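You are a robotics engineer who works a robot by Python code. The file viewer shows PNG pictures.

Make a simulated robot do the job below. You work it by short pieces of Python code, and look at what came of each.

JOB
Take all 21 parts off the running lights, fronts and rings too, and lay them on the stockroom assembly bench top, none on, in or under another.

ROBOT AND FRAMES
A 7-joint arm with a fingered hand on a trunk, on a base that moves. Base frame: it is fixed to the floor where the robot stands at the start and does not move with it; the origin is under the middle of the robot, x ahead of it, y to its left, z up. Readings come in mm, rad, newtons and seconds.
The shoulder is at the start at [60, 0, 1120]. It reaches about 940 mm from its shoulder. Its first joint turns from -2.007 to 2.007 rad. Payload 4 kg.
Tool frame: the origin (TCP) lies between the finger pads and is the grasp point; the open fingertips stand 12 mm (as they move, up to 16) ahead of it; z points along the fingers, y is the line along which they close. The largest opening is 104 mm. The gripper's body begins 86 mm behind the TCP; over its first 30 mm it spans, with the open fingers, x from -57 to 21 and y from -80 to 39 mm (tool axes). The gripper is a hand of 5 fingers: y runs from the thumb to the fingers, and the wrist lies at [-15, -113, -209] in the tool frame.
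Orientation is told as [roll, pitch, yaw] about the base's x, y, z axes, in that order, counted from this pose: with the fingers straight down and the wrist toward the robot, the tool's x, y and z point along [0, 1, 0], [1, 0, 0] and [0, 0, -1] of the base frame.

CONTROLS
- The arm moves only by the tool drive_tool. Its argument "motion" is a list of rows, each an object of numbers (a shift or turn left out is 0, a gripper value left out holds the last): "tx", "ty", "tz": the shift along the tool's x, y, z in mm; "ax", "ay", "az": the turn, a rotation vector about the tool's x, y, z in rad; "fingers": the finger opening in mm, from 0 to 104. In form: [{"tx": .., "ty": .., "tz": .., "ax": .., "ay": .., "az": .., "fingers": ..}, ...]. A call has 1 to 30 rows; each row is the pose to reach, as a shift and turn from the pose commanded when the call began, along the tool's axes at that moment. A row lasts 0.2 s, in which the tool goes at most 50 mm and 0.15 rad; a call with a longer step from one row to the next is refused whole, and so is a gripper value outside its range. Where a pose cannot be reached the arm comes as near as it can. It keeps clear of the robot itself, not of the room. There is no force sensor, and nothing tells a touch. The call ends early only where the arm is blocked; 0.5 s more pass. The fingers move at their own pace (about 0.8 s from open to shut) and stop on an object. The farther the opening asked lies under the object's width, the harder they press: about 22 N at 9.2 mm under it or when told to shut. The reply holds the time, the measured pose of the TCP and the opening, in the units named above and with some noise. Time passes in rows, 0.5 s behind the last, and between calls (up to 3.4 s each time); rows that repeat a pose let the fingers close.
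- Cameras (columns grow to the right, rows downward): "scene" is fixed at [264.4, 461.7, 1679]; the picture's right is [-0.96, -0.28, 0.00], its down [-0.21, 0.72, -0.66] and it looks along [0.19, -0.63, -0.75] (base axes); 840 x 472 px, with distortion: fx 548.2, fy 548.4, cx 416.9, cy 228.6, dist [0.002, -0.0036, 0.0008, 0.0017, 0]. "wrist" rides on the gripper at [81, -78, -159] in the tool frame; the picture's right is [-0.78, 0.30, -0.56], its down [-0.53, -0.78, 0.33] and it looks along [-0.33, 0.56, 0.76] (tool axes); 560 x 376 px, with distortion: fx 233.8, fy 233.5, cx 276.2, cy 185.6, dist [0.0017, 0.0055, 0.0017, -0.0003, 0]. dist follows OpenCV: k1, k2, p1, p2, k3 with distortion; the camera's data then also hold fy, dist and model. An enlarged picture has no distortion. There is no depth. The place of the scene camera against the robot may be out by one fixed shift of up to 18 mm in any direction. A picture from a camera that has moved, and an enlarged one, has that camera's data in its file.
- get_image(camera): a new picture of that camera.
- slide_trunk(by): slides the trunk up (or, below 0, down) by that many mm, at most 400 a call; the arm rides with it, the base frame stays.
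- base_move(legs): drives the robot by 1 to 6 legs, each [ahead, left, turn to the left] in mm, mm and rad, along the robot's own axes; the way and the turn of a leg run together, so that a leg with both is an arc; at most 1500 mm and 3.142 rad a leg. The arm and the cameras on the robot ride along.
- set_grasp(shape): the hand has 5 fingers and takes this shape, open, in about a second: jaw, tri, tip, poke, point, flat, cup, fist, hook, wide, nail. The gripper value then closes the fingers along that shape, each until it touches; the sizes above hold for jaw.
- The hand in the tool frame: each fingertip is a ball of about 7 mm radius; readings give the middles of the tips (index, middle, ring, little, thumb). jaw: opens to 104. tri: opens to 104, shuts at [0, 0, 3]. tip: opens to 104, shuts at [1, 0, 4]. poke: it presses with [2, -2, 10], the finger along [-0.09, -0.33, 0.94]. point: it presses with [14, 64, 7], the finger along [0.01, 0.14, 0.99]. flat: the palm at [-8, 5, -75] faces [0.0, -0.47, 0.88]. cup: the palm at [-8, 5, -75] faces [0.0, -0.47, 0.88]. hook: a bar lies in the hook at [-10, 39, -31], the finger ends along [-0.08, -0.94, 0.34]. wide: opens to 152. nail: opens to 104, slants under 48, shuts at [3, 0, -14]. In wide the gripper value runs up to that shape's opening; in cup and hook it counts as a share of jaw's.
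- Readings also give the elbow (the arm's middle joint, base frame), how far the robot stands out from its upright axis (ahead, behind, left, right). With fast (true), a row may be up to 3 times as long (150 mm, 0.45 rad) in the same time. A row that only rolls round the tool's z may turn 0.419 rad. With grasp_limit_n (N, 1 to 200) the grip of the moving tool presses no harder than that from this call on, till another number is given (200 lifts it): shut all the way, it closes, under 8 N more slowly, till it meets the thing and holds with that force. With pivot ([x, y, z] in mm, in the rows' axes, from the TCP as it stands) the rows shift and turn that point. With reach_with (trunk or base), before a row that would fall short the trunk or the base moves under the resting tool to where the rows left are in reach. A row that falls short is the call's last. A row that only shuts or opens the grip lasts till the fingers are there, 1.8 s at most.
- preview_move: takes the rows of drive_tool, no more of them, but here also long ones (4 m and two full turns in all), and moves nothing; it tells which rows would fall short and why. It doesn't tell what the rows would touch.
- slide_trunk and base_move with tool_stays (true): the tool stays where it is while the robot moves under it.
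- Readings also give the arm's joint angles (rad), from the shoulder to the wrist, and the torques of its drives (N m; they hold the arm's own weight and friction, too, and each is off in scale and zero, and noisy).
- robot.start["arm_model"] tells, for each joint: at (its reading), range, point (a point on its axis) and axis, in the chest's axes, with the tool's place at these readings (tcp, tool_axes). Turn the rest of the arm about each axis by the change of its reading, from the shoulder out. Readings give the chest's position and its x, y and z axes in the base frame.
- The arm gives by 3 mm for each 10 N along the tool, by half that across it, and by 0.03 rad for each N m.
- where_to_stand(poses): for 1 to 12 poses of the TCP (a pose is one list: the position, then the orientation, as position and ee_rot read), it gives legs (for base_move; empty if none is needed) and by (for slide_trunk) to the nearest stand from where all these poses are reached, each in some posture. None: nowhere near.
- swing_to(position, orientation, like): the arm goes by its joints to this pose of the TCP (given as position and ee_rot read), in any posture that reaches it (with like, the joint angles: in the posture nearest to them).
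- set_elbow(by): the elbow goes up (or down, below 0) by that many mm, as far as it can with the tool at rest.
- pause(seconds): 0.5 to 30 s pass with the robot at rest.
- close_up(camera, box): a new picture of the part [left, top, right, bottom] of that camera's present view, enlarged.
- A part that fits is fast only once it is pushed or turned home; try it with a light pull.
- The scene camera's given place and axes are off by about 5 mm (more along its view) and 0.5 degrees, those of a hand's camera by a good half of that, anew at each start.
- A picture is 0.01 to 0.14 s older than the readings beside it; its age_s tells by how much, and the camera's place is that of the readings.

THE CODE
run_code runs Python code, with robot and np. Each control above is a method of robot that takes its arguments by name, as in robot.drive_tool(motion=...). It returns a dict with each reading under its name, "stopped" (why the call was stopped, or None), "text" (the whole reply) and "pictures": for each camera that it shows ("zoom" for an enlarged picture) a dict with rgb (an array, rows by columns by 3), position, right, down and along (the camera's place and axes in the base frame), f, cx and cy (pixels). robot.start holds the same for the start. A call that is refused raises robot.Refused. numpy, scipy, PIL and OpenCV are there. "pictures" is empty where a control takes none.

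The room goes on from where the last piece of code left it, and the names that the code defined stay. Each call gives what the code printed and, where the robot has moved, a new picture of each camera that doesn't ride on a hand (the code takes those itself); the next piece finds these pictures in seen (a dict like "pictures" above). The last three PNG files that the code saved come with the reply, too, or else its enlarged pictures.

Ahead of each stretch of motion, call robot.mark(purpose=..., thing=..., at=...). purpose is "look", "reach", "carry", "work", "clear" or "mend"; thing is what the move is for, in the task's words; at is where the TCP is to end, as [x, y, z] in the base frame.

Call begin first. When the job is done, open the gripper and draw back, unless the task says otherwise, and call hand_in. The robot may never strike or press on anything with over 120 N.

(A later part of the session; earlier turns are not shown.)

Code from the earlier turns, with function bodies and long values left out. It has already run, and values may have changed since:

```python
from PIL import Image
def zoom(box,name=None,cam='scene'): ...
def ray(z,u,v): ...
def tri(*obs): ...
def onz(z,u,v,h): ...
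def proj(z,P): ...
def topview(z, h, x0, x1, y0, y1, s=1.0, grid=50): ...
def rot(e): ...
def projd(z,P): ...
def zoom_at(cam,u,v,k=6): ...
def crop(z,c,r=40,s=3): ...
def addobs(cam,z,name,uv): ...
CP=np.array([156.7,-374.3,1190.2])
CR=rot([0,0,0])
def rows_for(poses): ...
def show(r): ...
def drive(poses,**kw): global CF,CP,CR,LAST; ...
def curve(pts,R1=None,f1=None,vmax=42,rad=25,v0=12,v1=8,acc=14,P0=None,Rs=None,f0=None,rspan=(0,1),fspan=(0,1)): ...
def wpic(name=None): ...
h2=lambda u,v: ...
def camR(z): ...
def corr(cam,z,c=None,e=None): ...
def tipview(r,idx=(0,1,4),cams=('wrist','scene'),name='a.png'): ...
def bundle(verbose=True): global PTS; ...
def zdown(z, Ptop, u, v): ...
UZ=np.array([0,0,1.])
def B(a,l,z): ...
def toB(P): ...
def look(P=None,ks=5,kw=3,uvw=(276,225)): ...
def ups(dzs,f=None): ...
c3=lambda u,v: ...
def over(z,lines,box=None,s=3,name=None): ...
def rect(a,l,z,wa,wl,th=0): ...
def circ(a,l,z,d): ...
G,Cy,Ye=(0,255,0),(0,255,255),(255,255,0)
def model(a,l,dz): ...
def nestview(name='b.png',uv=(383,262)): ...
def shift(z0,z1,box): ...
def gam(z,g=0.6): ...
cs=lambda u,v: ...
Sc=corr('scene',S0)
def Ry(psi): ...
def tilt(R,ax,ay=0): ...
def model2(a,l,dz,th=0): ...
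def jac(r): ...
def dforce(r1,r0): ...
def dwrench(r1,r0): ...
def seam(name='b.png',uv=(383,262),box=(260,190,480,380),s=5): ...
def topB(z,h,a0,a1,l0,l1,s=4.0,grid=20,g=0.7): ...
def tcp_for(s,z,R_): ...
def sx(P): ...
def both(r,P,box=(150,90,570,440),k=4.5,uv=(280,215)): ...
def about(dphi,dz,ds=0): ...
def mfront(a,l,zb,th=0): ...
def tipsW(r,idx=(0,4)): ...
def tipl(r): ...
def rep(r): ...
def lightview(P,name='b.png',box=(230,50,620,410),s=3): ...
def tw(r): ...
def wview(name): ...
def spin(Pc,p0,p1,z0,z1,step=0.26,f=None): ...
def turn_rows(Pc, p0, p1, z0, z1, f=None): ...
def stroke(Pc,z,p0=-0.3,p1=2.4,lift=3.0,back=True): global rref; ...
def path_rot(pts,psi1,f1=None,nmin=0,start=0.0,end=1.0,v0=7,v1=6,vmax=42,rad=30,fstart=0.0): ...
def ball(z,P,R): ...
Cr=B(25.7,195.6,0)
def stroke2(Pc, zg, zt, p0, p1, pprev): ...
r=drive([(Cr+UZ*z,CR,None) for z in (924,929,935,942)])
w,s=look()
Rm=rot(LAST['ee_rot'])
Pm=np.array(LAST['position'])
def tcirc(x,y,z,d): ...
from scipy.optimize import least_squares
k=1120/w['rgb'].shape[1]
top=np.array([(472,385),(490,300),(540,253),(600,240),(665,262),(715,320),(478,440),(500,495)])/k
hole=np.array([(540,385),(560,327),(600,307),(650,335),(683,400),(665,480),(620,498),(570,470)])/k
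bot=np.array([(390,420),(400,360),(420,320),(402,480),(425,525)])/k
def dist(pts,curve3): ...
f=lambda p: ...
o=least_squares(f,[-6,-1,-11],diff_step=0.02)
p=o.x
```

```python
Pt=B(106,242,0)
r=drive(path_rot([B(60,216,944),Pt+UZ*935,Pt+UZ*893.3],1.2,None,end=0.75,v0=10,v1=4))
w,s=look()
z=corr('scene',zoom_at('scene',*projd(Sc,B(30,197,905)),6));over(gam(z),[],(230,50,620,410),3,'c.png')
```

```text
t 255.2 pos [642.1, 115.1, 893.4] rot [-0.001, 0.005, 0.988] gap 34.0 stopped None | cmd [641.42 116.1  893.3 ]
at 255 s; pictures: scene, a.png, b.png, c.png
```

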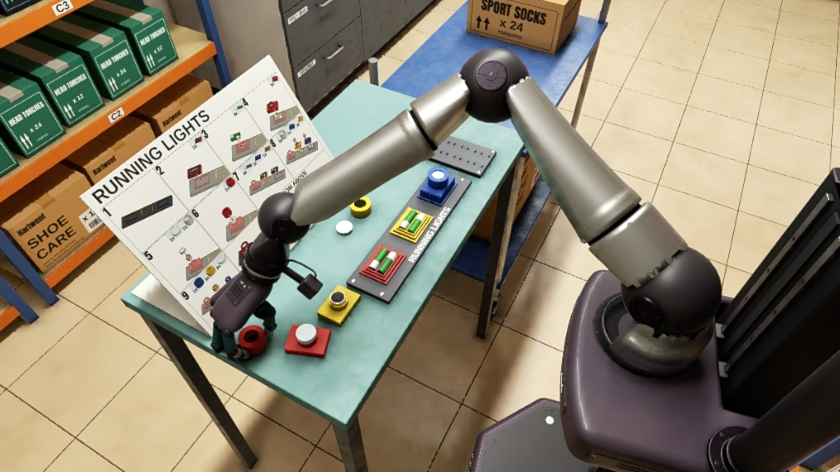

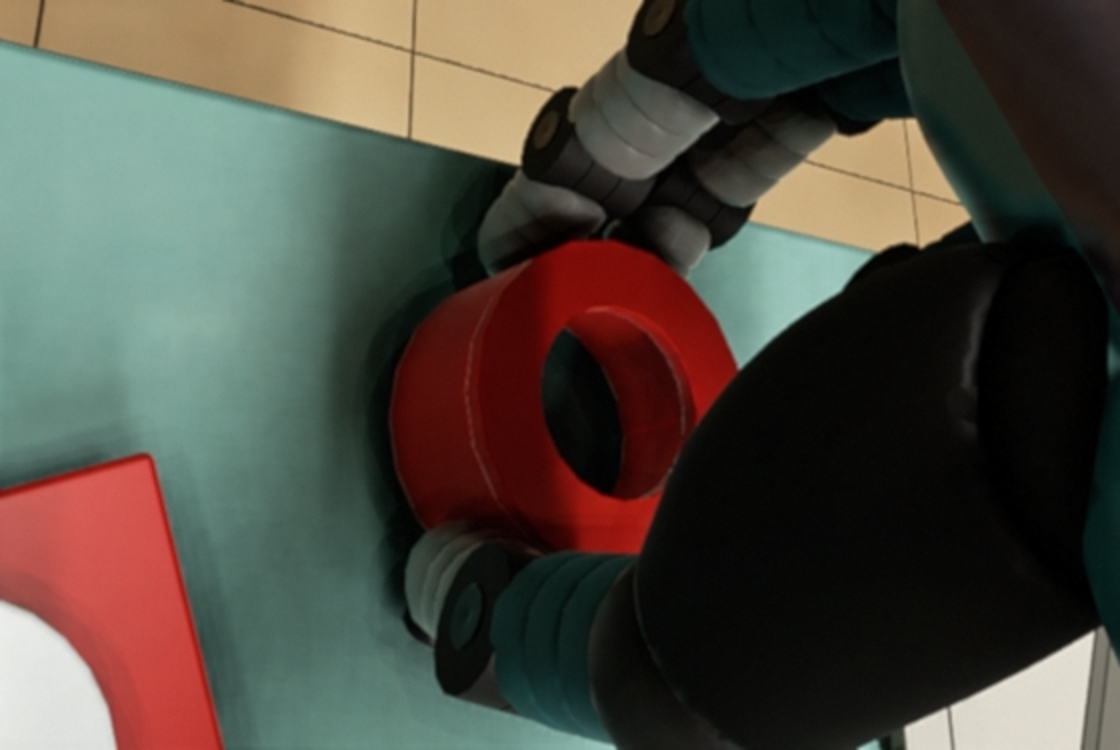

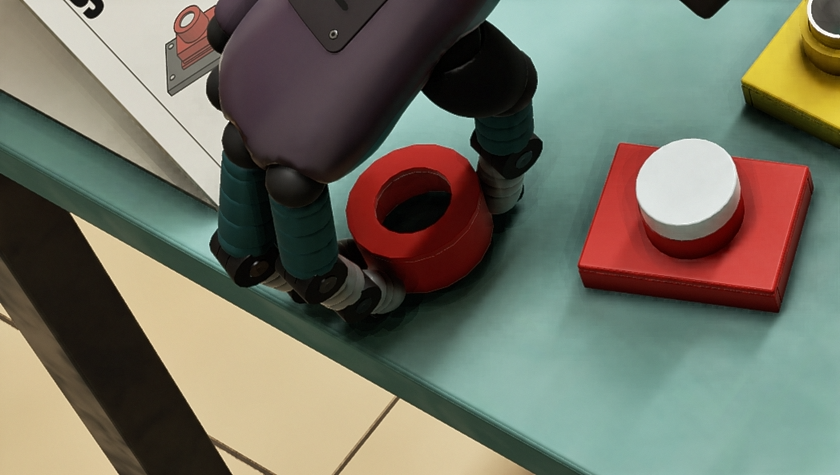

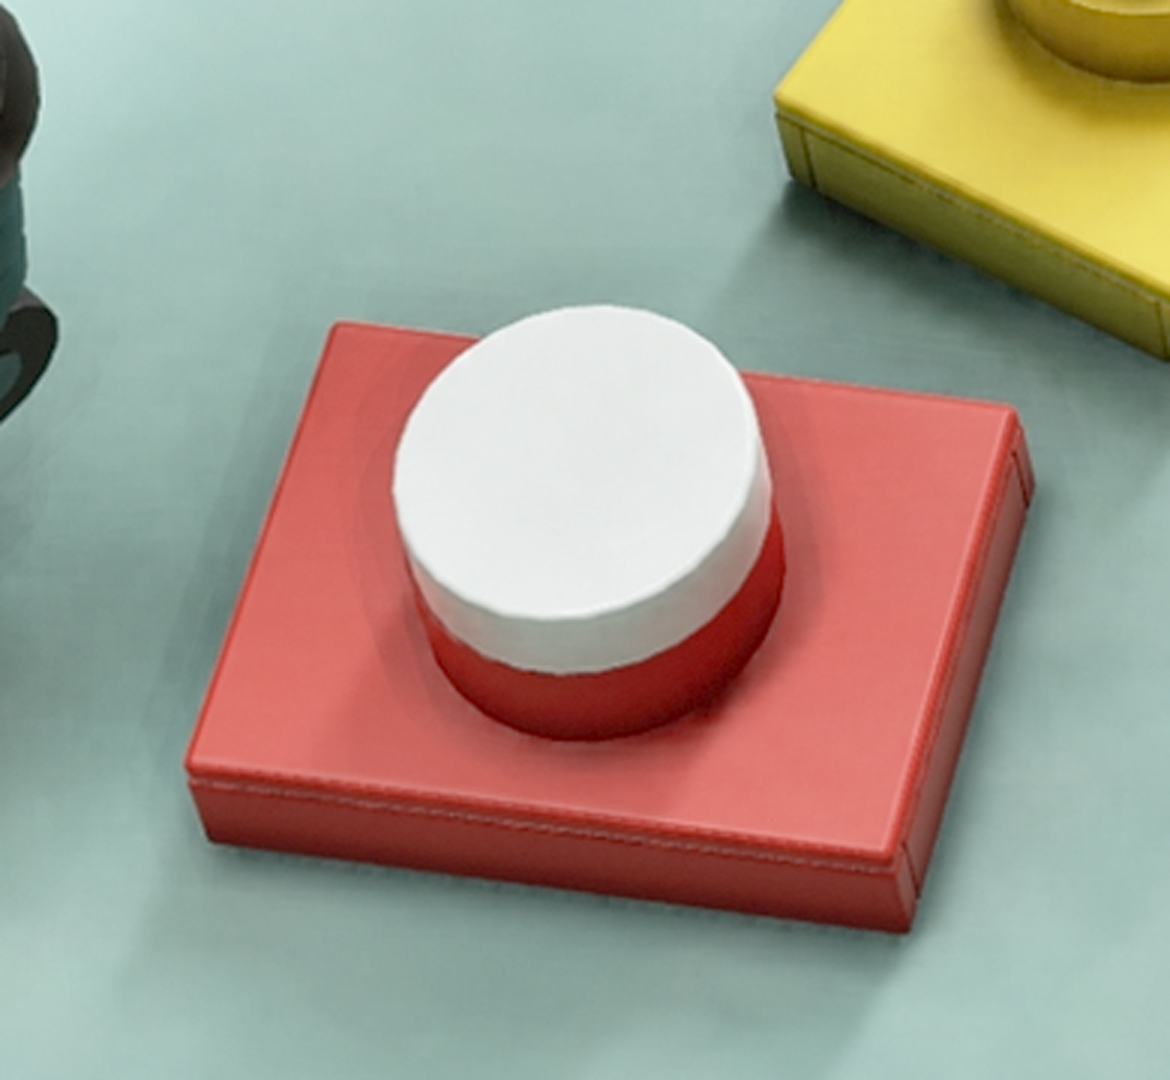

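```python
def px(z,pts,h,box=(230,50),s=3):
    return np.array([toB(onz(z,box[0]+(u+.5)/s-.5,box[1]+(v+.5)/s-.5,h)) for u,v in pts])
def cfit(Q):
    M=np.c_[2*Q[:,:2],np.ones(len(Q))];x=np.linalg.lstsq(M,(Q[:,:2]**2).sum(1),rcond=None)[0]
    return x[:2],2*np.sqrt(x[2]+x[0]**2+x[1]**2)
print(cfit(px(z,[(394,485),(420,390),(500,327),(605,305),(700,335),(755,420),(738,510),(660,588),(545,617),(450,590)],915.5)))
Q=px(z,[(333,322),(1017,404),(893,862),(186,771)],893.8);print(Q,Q.mean(0),np.arctan2(*(Q[0]-Q[1])[[1,0]]))
over(gam(z),[(circ(30,195,915.5,32.3),G),(circ(30,195,905.9,32.3),G),(circ(30,195,893.8,32.5),G)],(230,50,620,410),3,'c.png')
```

```text
(array([ 30.93, 192.53]), np.float64(32.432481212541504))
[[ 70.06 182.27 893.8 ]
 [  8.68 159.27 893.8 ]
 [ -8.27 203.8  893.8 ]
 [ 53.29 226.54 893.8 ]] [ 30.94 192.97 893.8 ] 0.35853842102571504
at 255 s; pictures: c.png
```

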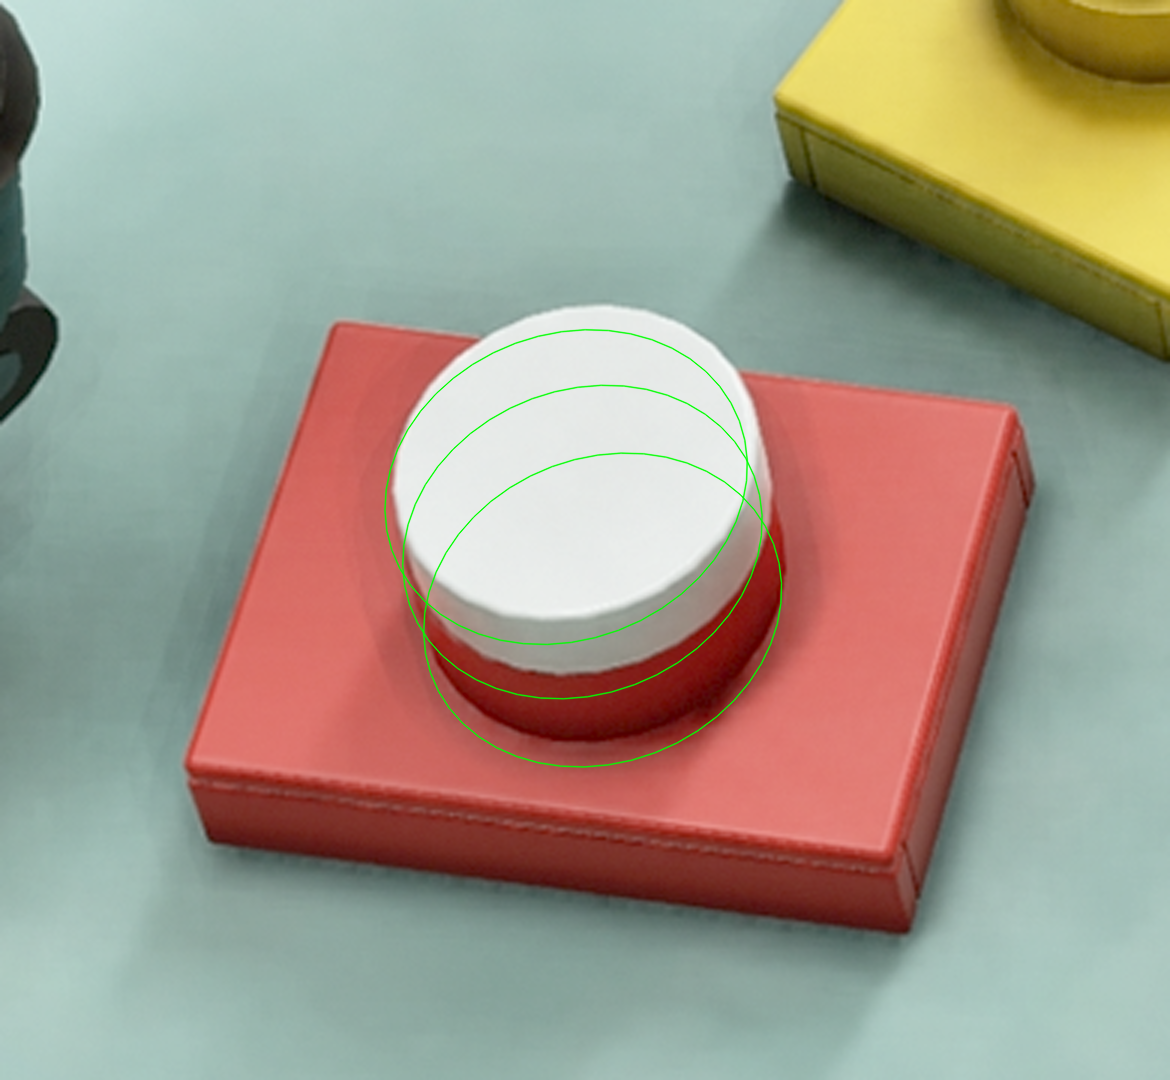

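```python
r=drive([(CP-UZ*0.9,CR,None),(CP-UZ*0.9,CR,None)][:1])
robot.mark(purpose='clear',thing='red ring',at=list(CP+UZ*30))
r=drive([(CP,CR,56)])
Pl=B(30.9,192.8,0)
robot.mark(purpose='reach',thing='red lens',at=list(Pl+UZ*914.3))
r=drive(path_rot([Pt+UZ*940,Pl+UZ*942,Pl+UZ*914.3],0.5,45,start=0.25,end=0.8,v0=10,v1=5,rad=22,fstart=0.4))
w,s=look(kw=4)
```

```text
t 255.5 pos [642.1, 115.1, 893.5] rot [-0.001, 0.005, 0.988] gap 34.0 stopped None | cmd [641.42 116.1  892.4 ]
t 257.2 pos [642.1, 115.1, 893.5] rot [-0.001, 0.005, 0.988] gap 56.1 stopped None | cmd [641.42 116.1  892.4 ]
t 260.0 pos [558.1, 85.8, 914.0] rot [-0.003, 0.006, 0.288] gap 45.6 stopped None | cmd [557.76  83.52 914.3 ]
at 260 s; pictures: scene, a.png, b.png
```

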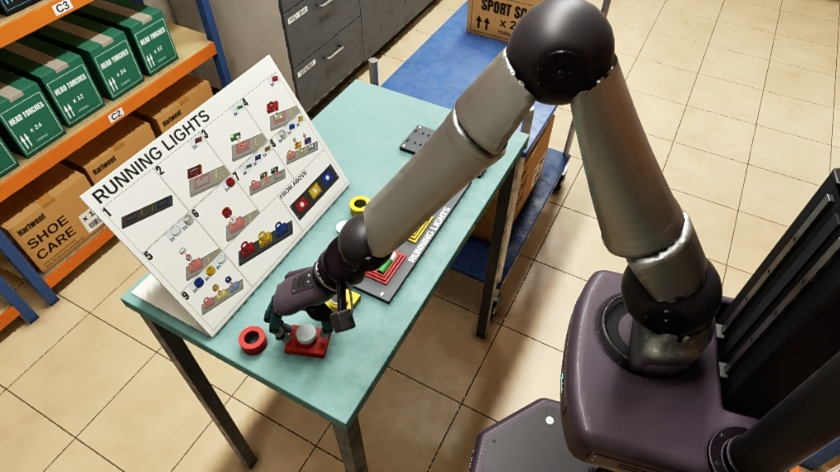

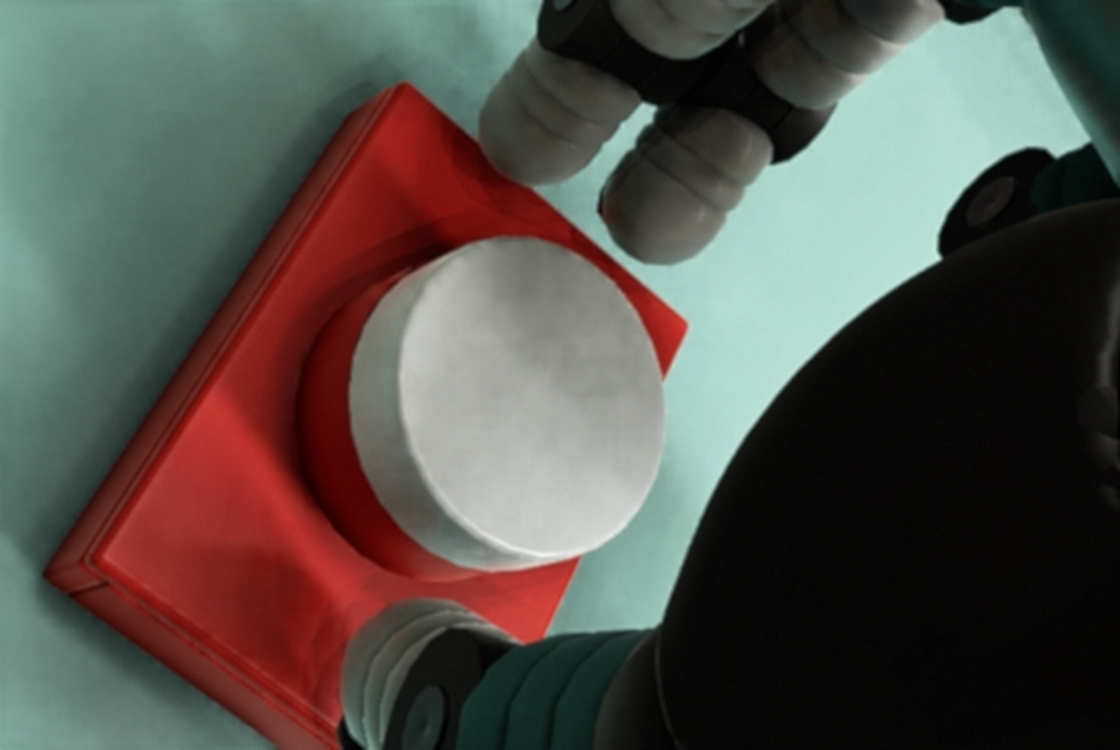

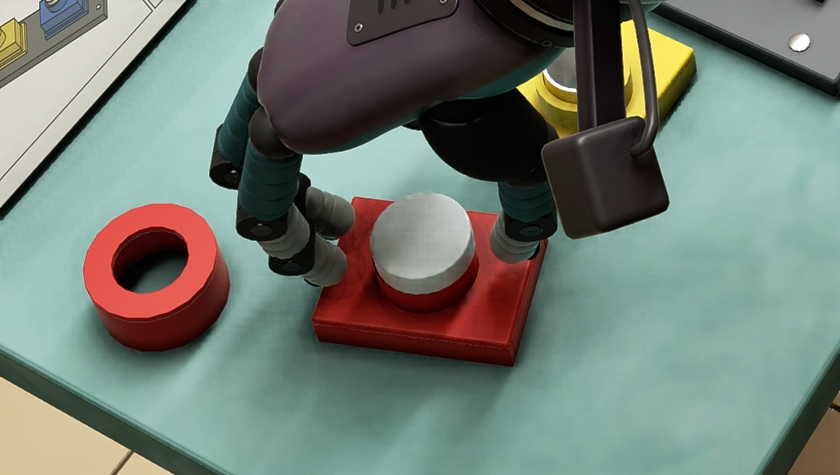

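```python
r=drive([(CP,CR,0)],grasp_limit_n=8);print(r['fingertips'])
Pt=B(118,178,0)
robot.mark(purpose='carry',thing='red lens',at=list(Pt+UZ*892.6))
r=drive(ups([2,6,13,21]));print(r['fingertips'])
w,s=look(kw=4)
```

```text
t 261.5 pos [558.0, 85.7, 914.4] rot [-0.002, 0.006, 0.289] gap 25.2 stopped None | cmd [557.76  83.52 914.3 ]
[[8.8, 20.2, 4.0], [-9.4, 19.0, 3.7], [-24.4, -7.0, -58.0], [-35.5, -8.9, -65.3], [-0.2, -20.8, 3.1]]
t 262.9 pos [559.1, 83.5, 936.6] rot [-0.004, 0.006, 0.289] gap 24.0 stopped None | cmd [557.76  83.52 935.3 ]
[[8.8, 19.0, 4.1], [-7.9, 18.8, 4.4], [-24.8, -4.2, -66.5], [-37.2, -6.2, -69.9], [0.1, -22.7, 2.8]]
at 263 s; pictures: scene, a.png, b.png
```

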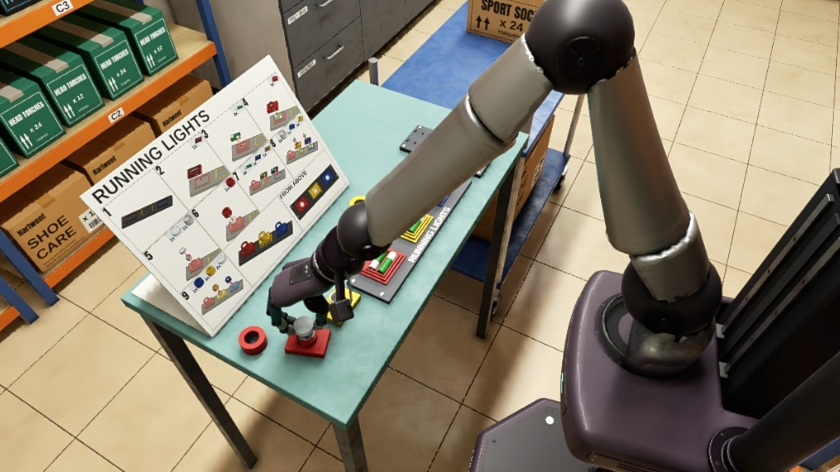

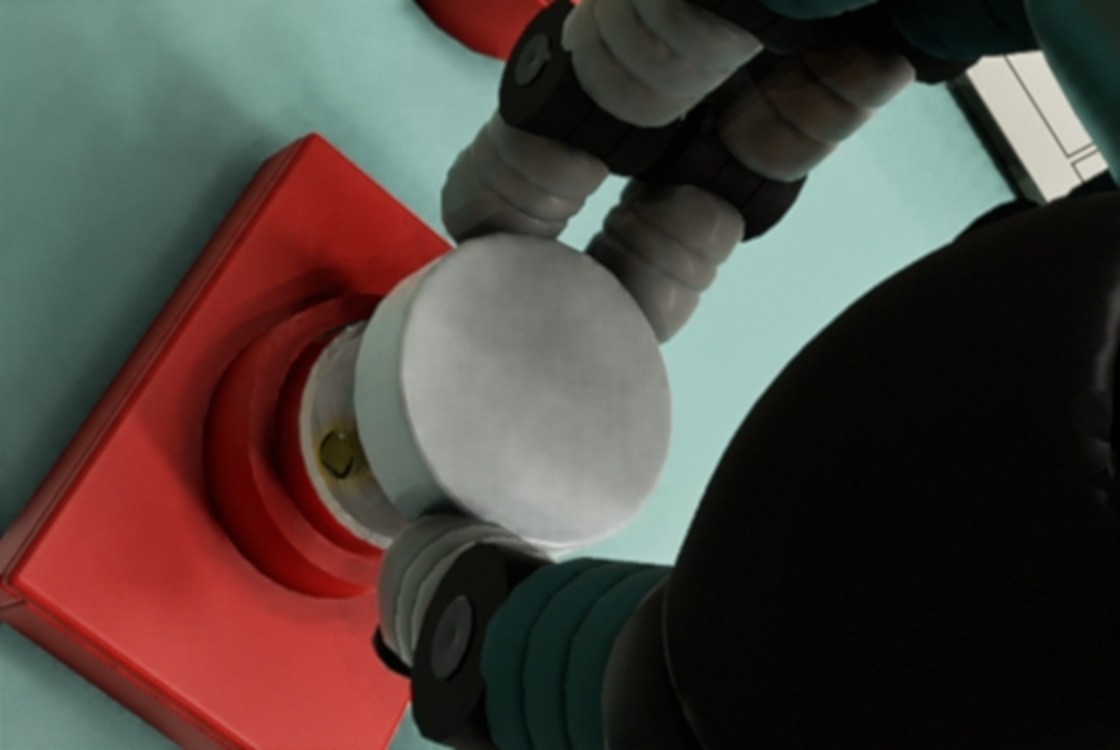

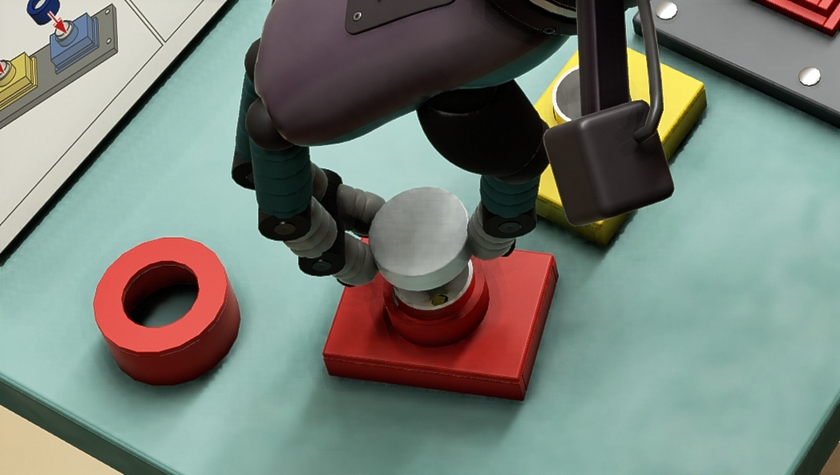

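```python
r=drive(path_rot([B(55,188,939),Pt+UZ*930,Pt+UZ*892.8],0.1,None,end=0.75,v0=10,v1=4))
w,s=look(kw=4)
z=corr('scene',zoom_at('scene',*projd(Sc,B(0.7,-220.3,920)),6))
over(gam(z),mfront(0.5,-220.3,901.5),(270,90,570,380),4,'c.png')
```

```text
t 264.6 pos [639.4, 51.6, 892.7] rot [0.003, 0.0, -0.108] gap 24.9 stopped None | cmd [639.9  51.  892.8]
at 265 s; pictures: scene, a.png, b.png, c.png
```

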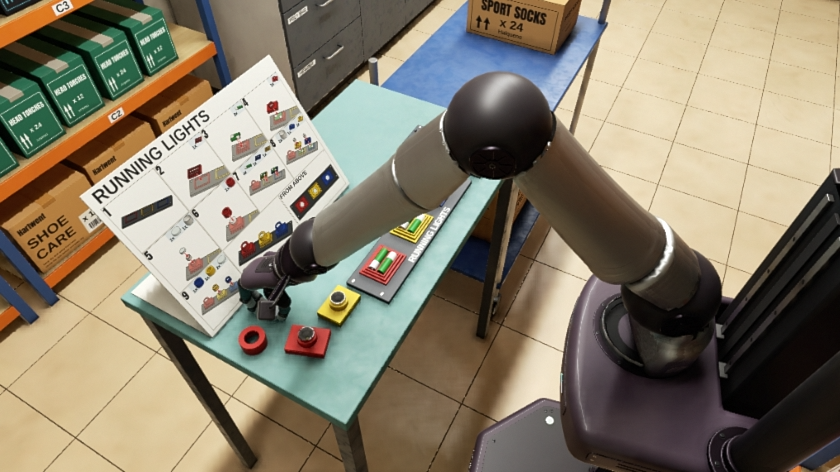

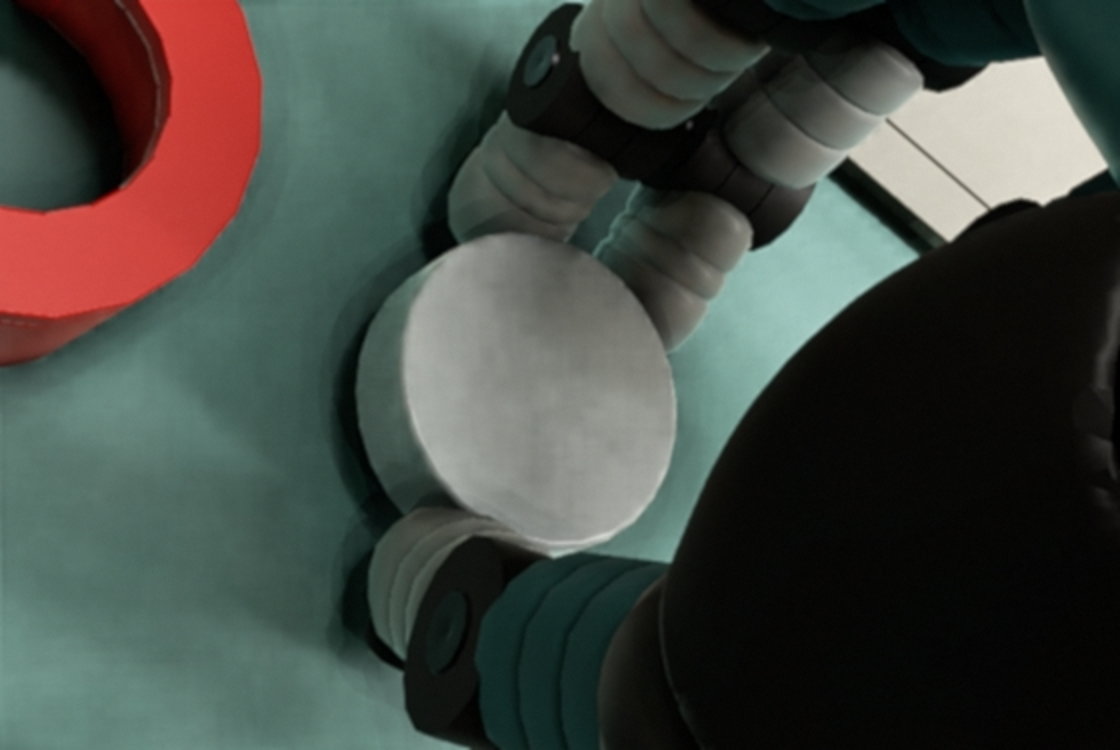

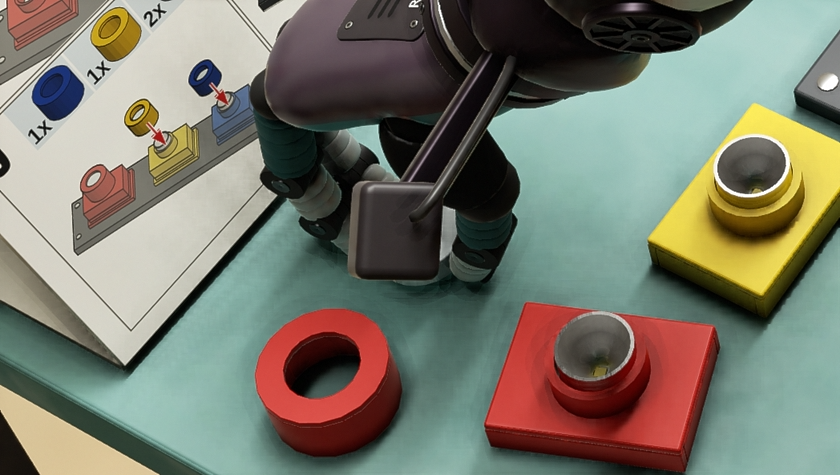

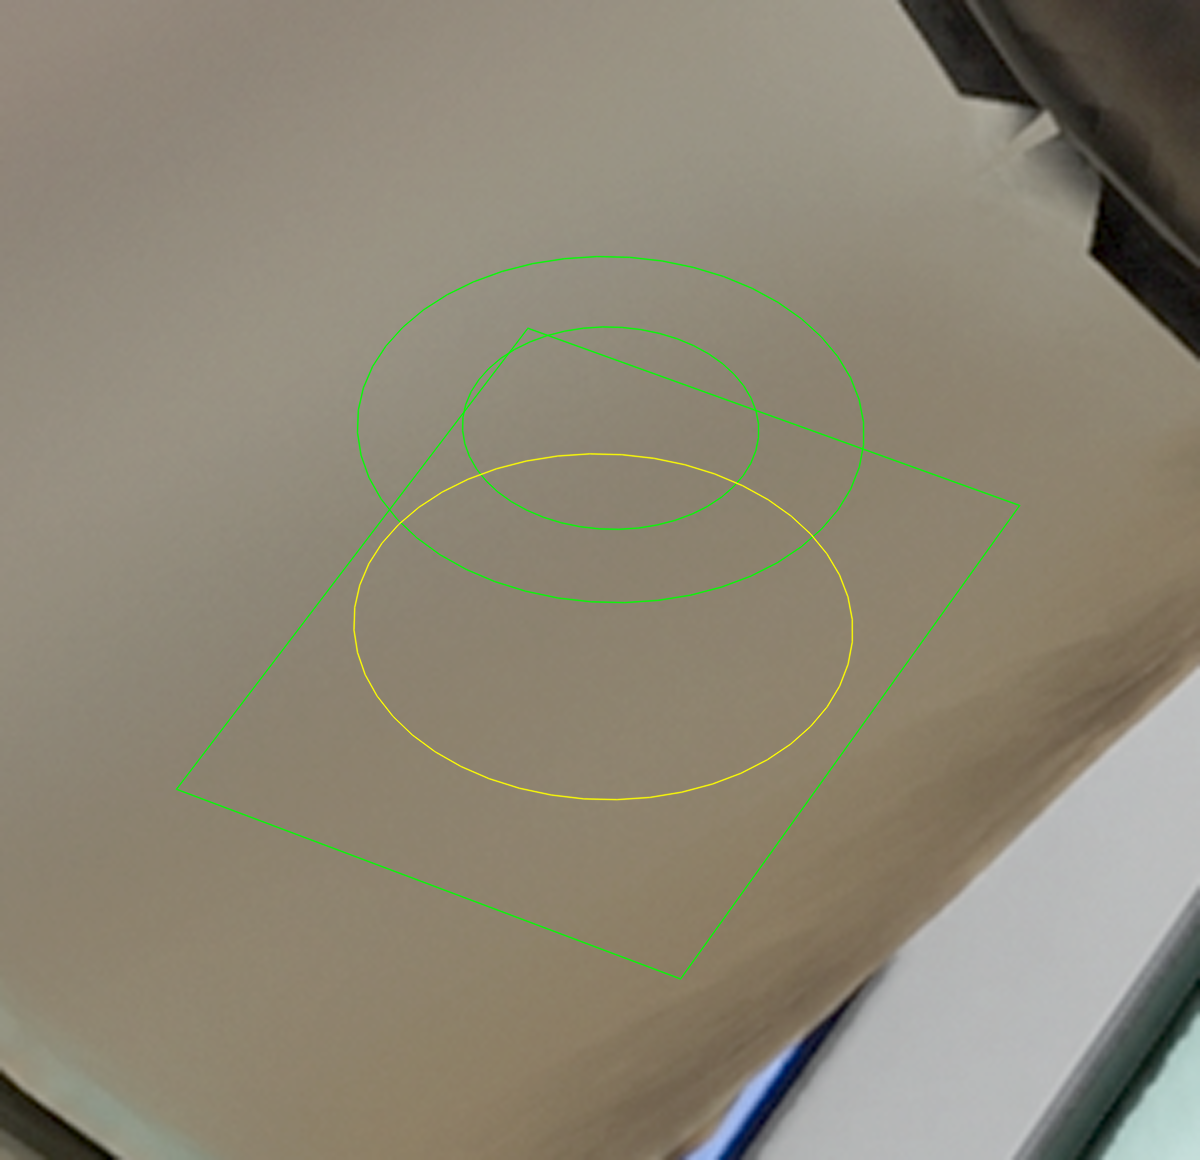

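```python
Cb=B(0.6,-220.3,0)
pv=[(Pt+UZ*940,CR,None),(Cb+UZ*965,Ry(-0.6),None),(Cb+UZ*930,Ry(-0.6),None)]+[(Cb+UZ*930,Ry(p),None) for p in np.linspace(-0.3,2.8,12)]
t=robot.preview_move(motion=rows_for(pv))['text'];print(t)
robot.mark(purpose='clear',thing='red lens',at=list(CP+UZ*30))
r=drive([(CP,CR,42)])
robot.mark(purpose='reach',thing='blue ring',at=list(Cb+UZ*929.5))
r=drive(path_rot([Pt+UZ*945,B(70,10,968),Cb+UZ*968,Cb+UZ*929.5],-0.6,58,start=0.2,end=0.85,v0=10,v1=6,rad=25,fstart=0.4,vmax=46))
print(r['joint angles'],r['elbow'])
w,s=look()
```

```text
every row is in reach
fingertips at the last pose, as now bent (base frame): [[422.0, -311.0, 926.0], [432.0, -297.0, 926.0], [459.0, -295.0, 996.0], [467.0, -286.0, 1000.0], [460.0, -326.0, 927.0]]
t 266.1 pos [639.2, 51.6, 892.5] rot [0.003, 0.0, -0.108] gap 40.8 stopped None | cmd [639.9  51.  892.8]
t 269.5 pos [442.9, -315.0, 930.6] rot [-0.005, 0.001, -0.811] gap 56.3 stopped None | cmd [ 442.56 -314.35  929.5 ]
[0.536, 0.531, -0.185, 1.991, -0.161, -0.014, 0.304] [210.1, -90.7, 1421.5]
at 269 s; pictures: scene, a.png, b.png
```

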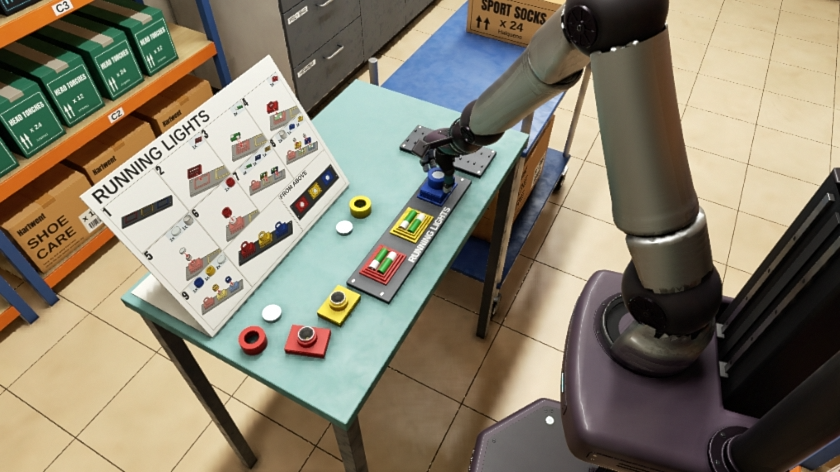

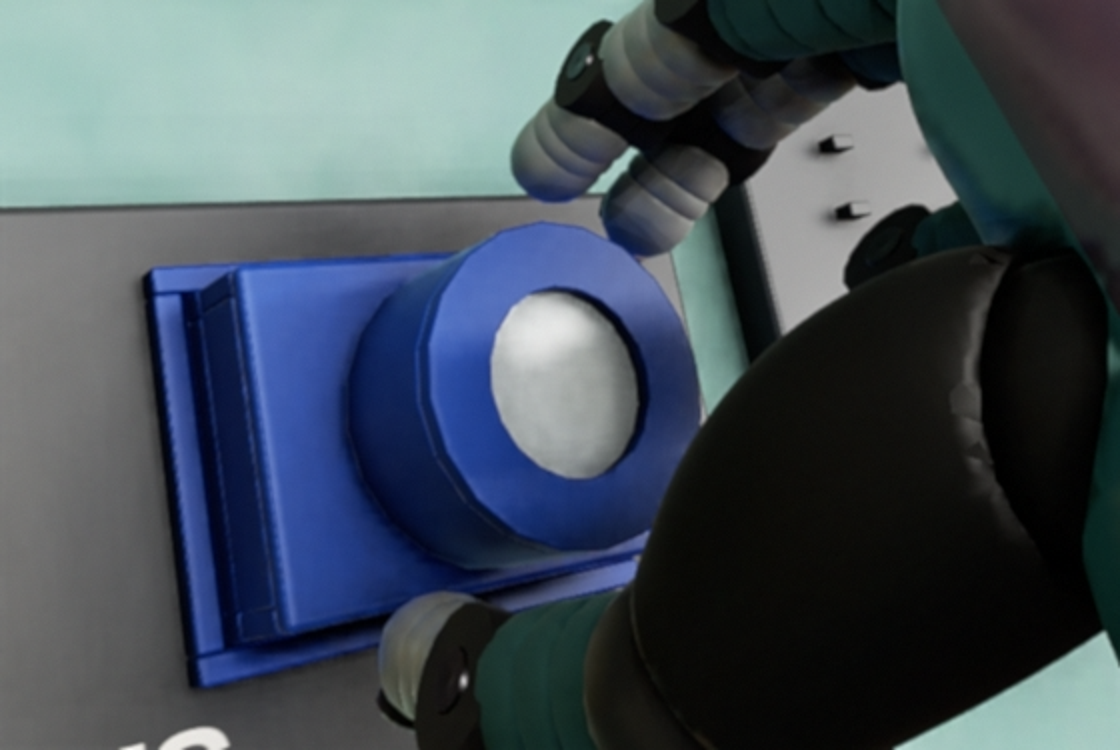

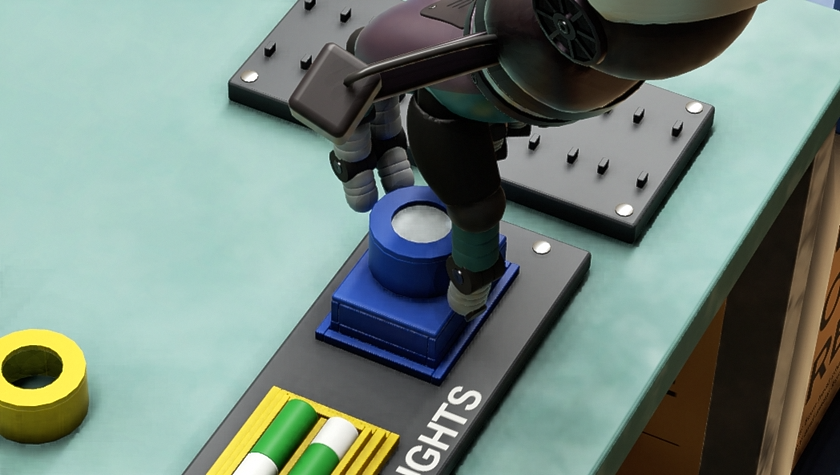

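```python
robot.mark(purpose='work',thing='blue ring',at=list(Cb+UZ*930))
r=drive([(CP,CR,0)],grasp_limit_n=200);rref=r;tw(r)
r=drive([(CP,Ry(-0.52),None),(CP,Ry(-0.4),None)]+turn_rows(Cb,-0.4,0.2,929.5,929.5));tw(r)
w,s=look()
```

```text
t 270.9 pos [443.0, -314.8, 930.5] rot [-0.005, -0.001, -0.811] gap 33.6 stopped None | cmd [ 442.56 -314.35  929.5 ]
   dpsi -0.0024 j7 0.12 tips x 8.6 0.7
t 273.1 pos [442.0, -314.8, 929.2] rot [0.0, -0.001, -0.014] gap 31.2 stopped None | cmd [ 442.56 -314.35  929.5 ]
   dpsi -0.0054 j7 -0.01 tips x 10.3 1.4
at 273 s; pictures: scene, a.png, b.png
```

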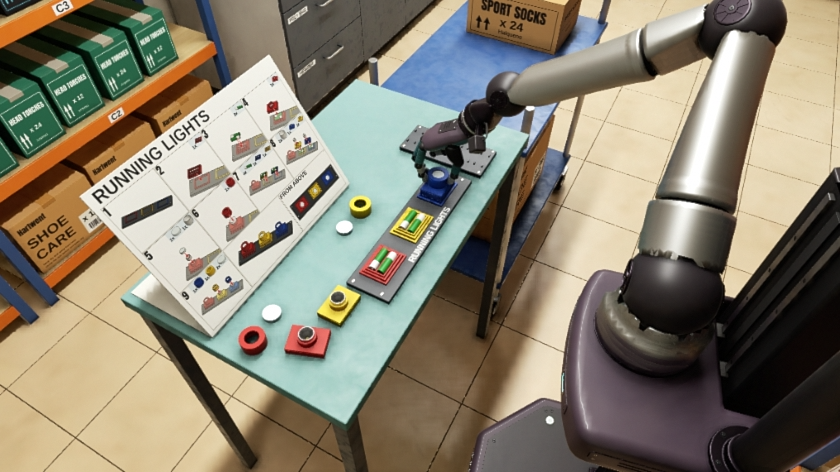

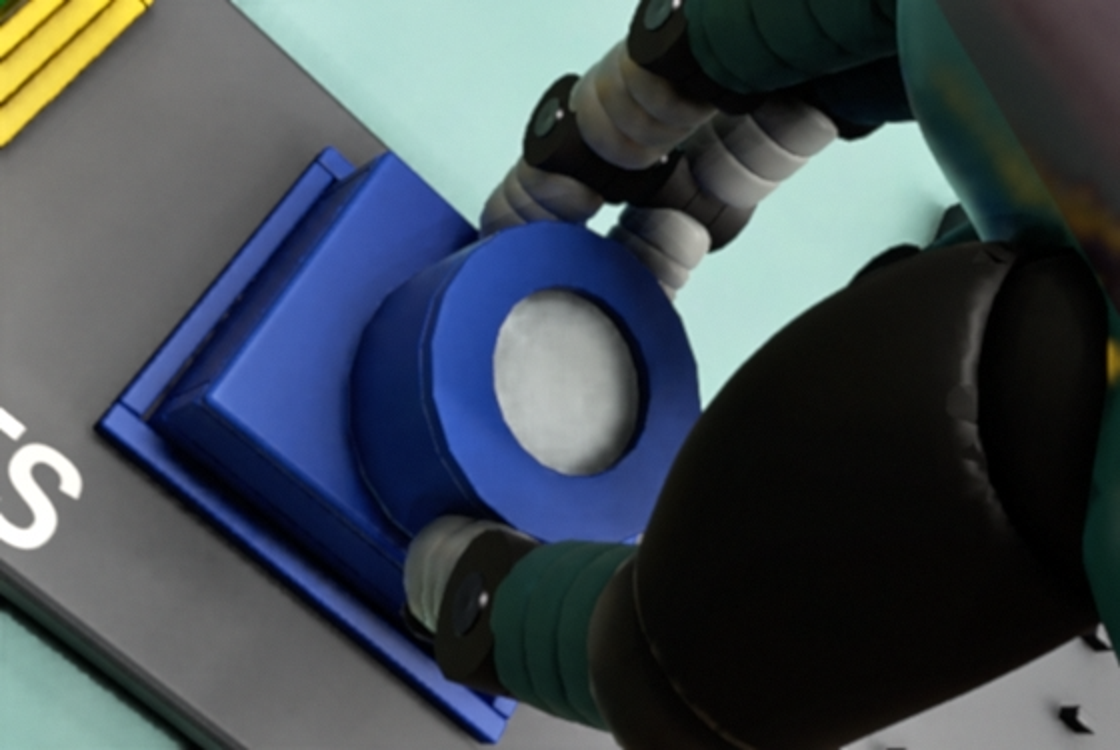

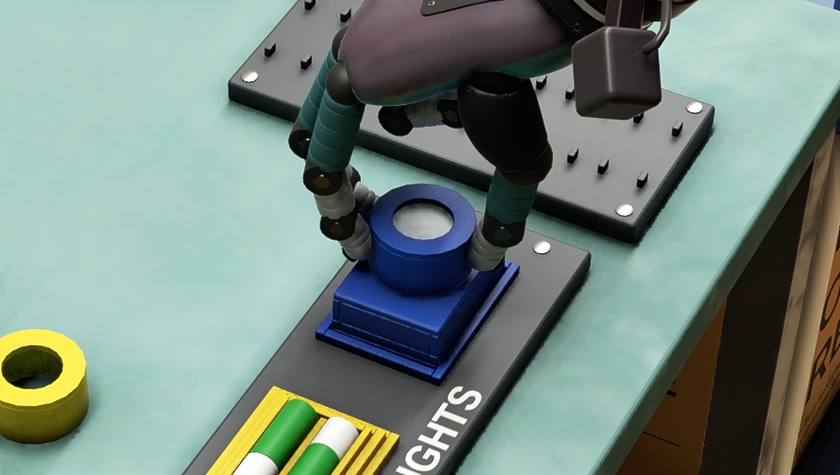

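```python
r=drive([(Cb+UZ*930,Ry(0.3),None)]+turn_rows(Cb,0.3,2.8,930,930),grasp_limit_n=16);tw(r);print(r['elbow'])
r=stroke2(Cb,930.6,930.8,-0.6,2.8,2.8)
w,s=look()
```

```text
t 276.0 pos [441.6, -314.8, 930.7] rot [-0.007, -0.005, 2.587] gap 32.3 stopped None | cmd [ 442.56 -314.35  930.  ]
   dpsi -0.0044 j7 0.08 tips x 8.9 -1.6
[207.8, -305.8, 1208.5]
t 280.9 pos [443.0, -315.0, 932.3] rot [0.0, 0.0, -0.811] gap 56.7 stopped None | cmd [ 442.56 -314.35  930.6 ]
t 285.4 pos [442.6, -313.7, 933.2] rot [-0.004, -0.002, 2.585] gap 32.6 stopped None | cmd [ 442.56 -314.35  930.8 ]
   dpsi -0.0064 j7 0.1 tips x 9.1 -0.8
at 285 s; pictures: scene, a.png, b.png
```

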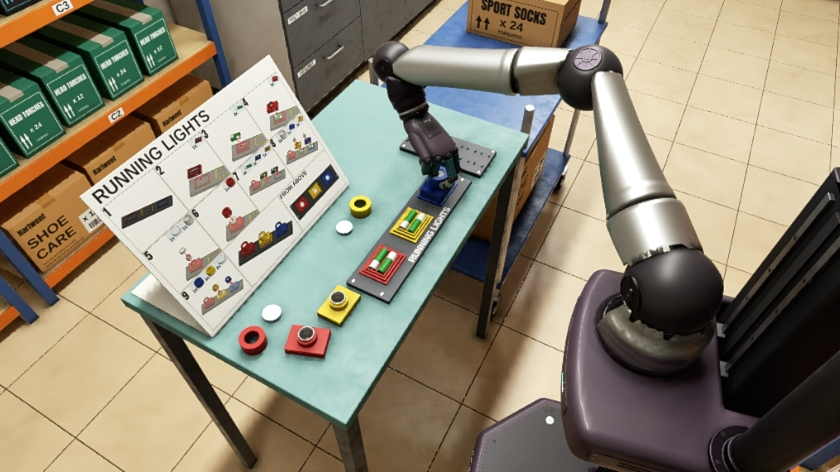

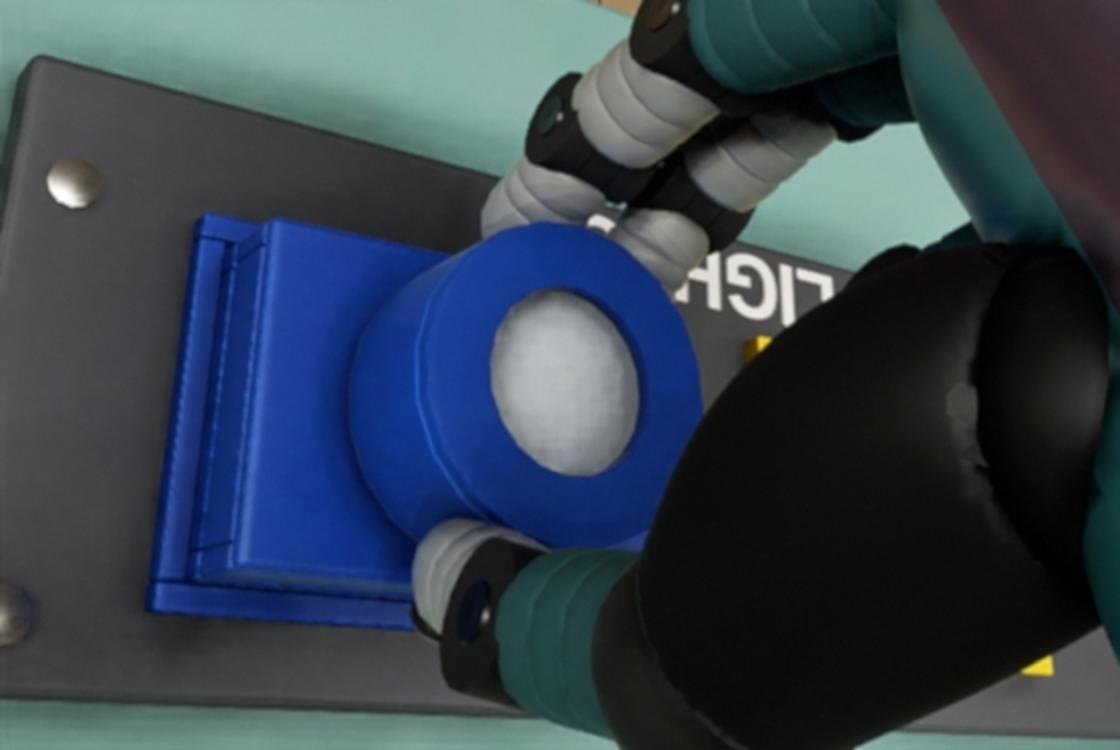

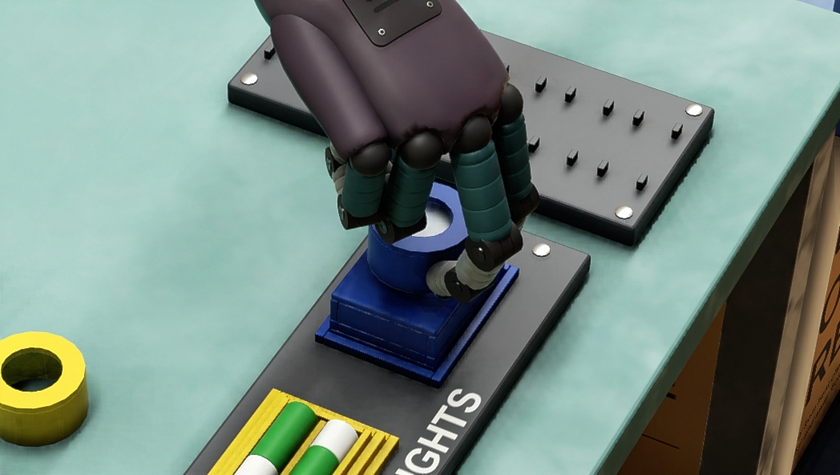

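```python
r=stroke2(Cb,931.6,932.0,-0.6,2.8,2.8)
r=stroke2(Cb,932.6,933.0,-0.6,2.8,2.8)
r=stroke2(Cb,933.6,934.2,-0.6,2.8,2.8)
w,s=look()
```

```text
t 290.7 pos [442.9, -315.2, 933.4] rot [0.001, 0.003, -0.806] gap 56.0 stopped None | cmd [ 442.56 -314.35  931.6 ]
t 295.2 pos [442.5, -315.2, 932.4] rot [0.0, -0.006, 2.594] gap 33.0 stopped None | cmd [ 442.56 -314.35  932.  ]
   dpsi 0.0026 j7 -0.01 tips x 10.7 -0.9
t 300.2 pos [442.9, -314.0, 934.0] rot [0.003, 0.001, -0.811] gap 56.8 stopped None | cmd [ 442.56 -314.35  932.6 ]
t 304.7 pos [442.5, -314.8, 934.3] rot [-0.006, -0.004, 2.591] gap 33.6 stopped None | cmd [ 442.56 -314.35  933.  ]
   dpsi -0.0004 j7 0.01 tips x 10.1 -0.4
t 309.6 pos [442.2, -315.3, 934.2] rot [0.005, 0.001, -0.81] gap 56.6 stopped None | cmd [ 442.56 -314.35  933.6 ]
t 314.1 pos [441.8, -315.4, 933.9] rot [-0.005, -0.002, 2.593] gap 33.1 stopped None | cmd [ 442.56 -314.35  934.2 ]
   dpsi 0.0016 j7 0.07 tips x 9.1 -0.2
at 314 s; pictures: scene, a.png, b.png
```

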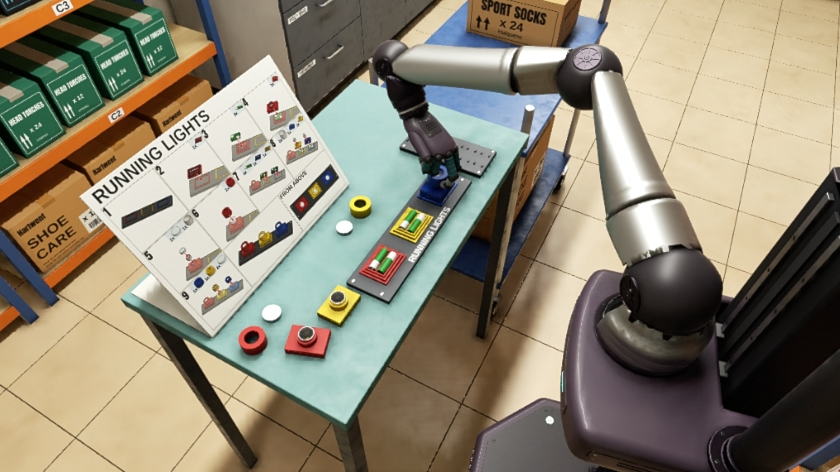

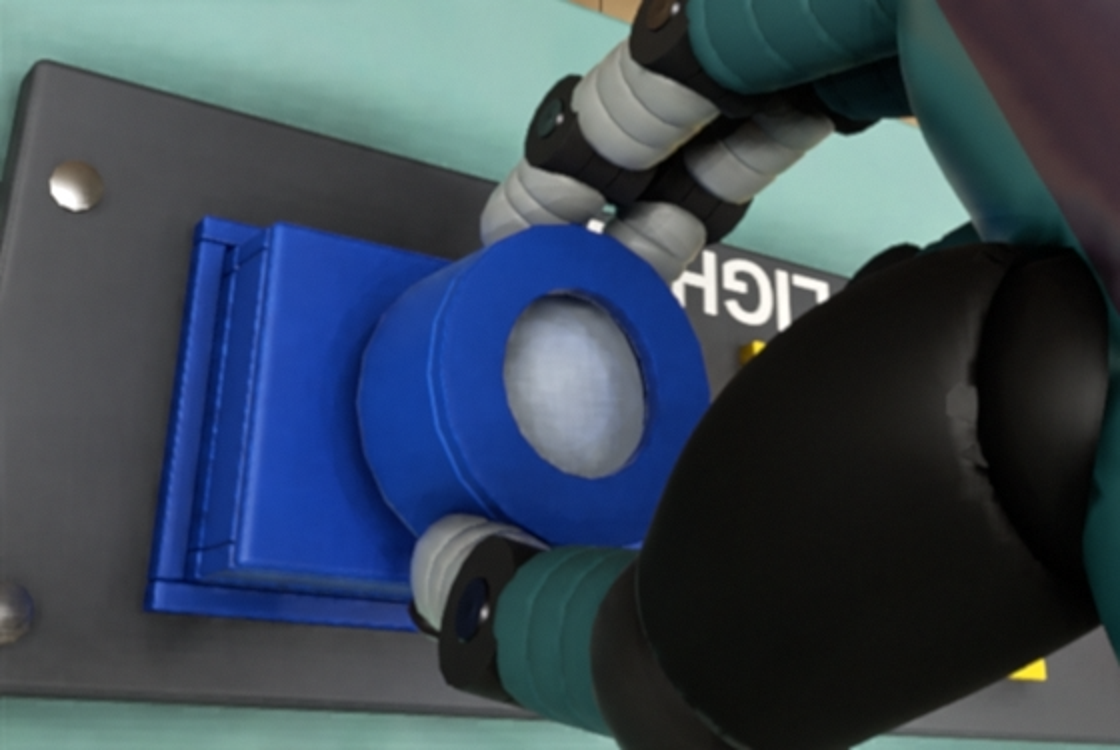

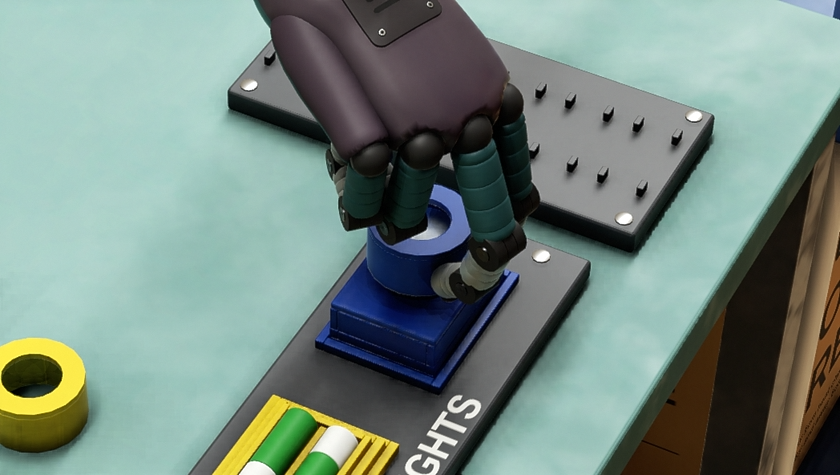

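```python
zs0=corr('scene',zoom_at('scene',*projd(Sc,Cb+UZ*915),6));zw0=corr('wrist',zoom_at('wrist',250,225,3))
r=drive([(Cb+UZ*z,CR,None) for z in (936,937.8)])
zs1=corr('scene',zoom_at('scene',*projd(Sc,Cb+UZ*915),6));zw1=corr('wrist',zoom_at('wrist',250,225,3))
a=np.hstack([over(gam(q),[],(300,150,540,370),2.5) for q in (zs0,zs1)]);Image.fromarray(a).save('a.png')
b=np.hstack([over(gam(q),[],(100,50,420,340),2) for q in (zw0,zw1)]);Image.fromarray(b).save('b.png')
```

```text
t 315.0 pos [442.5, -315.2, 937.4] rot [-0.003, -0.002, 2.593] gap 32.6 stopped None | cmd [ 442.56 -314.35  937.8 ]
at 315 s; pictures: scene, a.png, b.png
```

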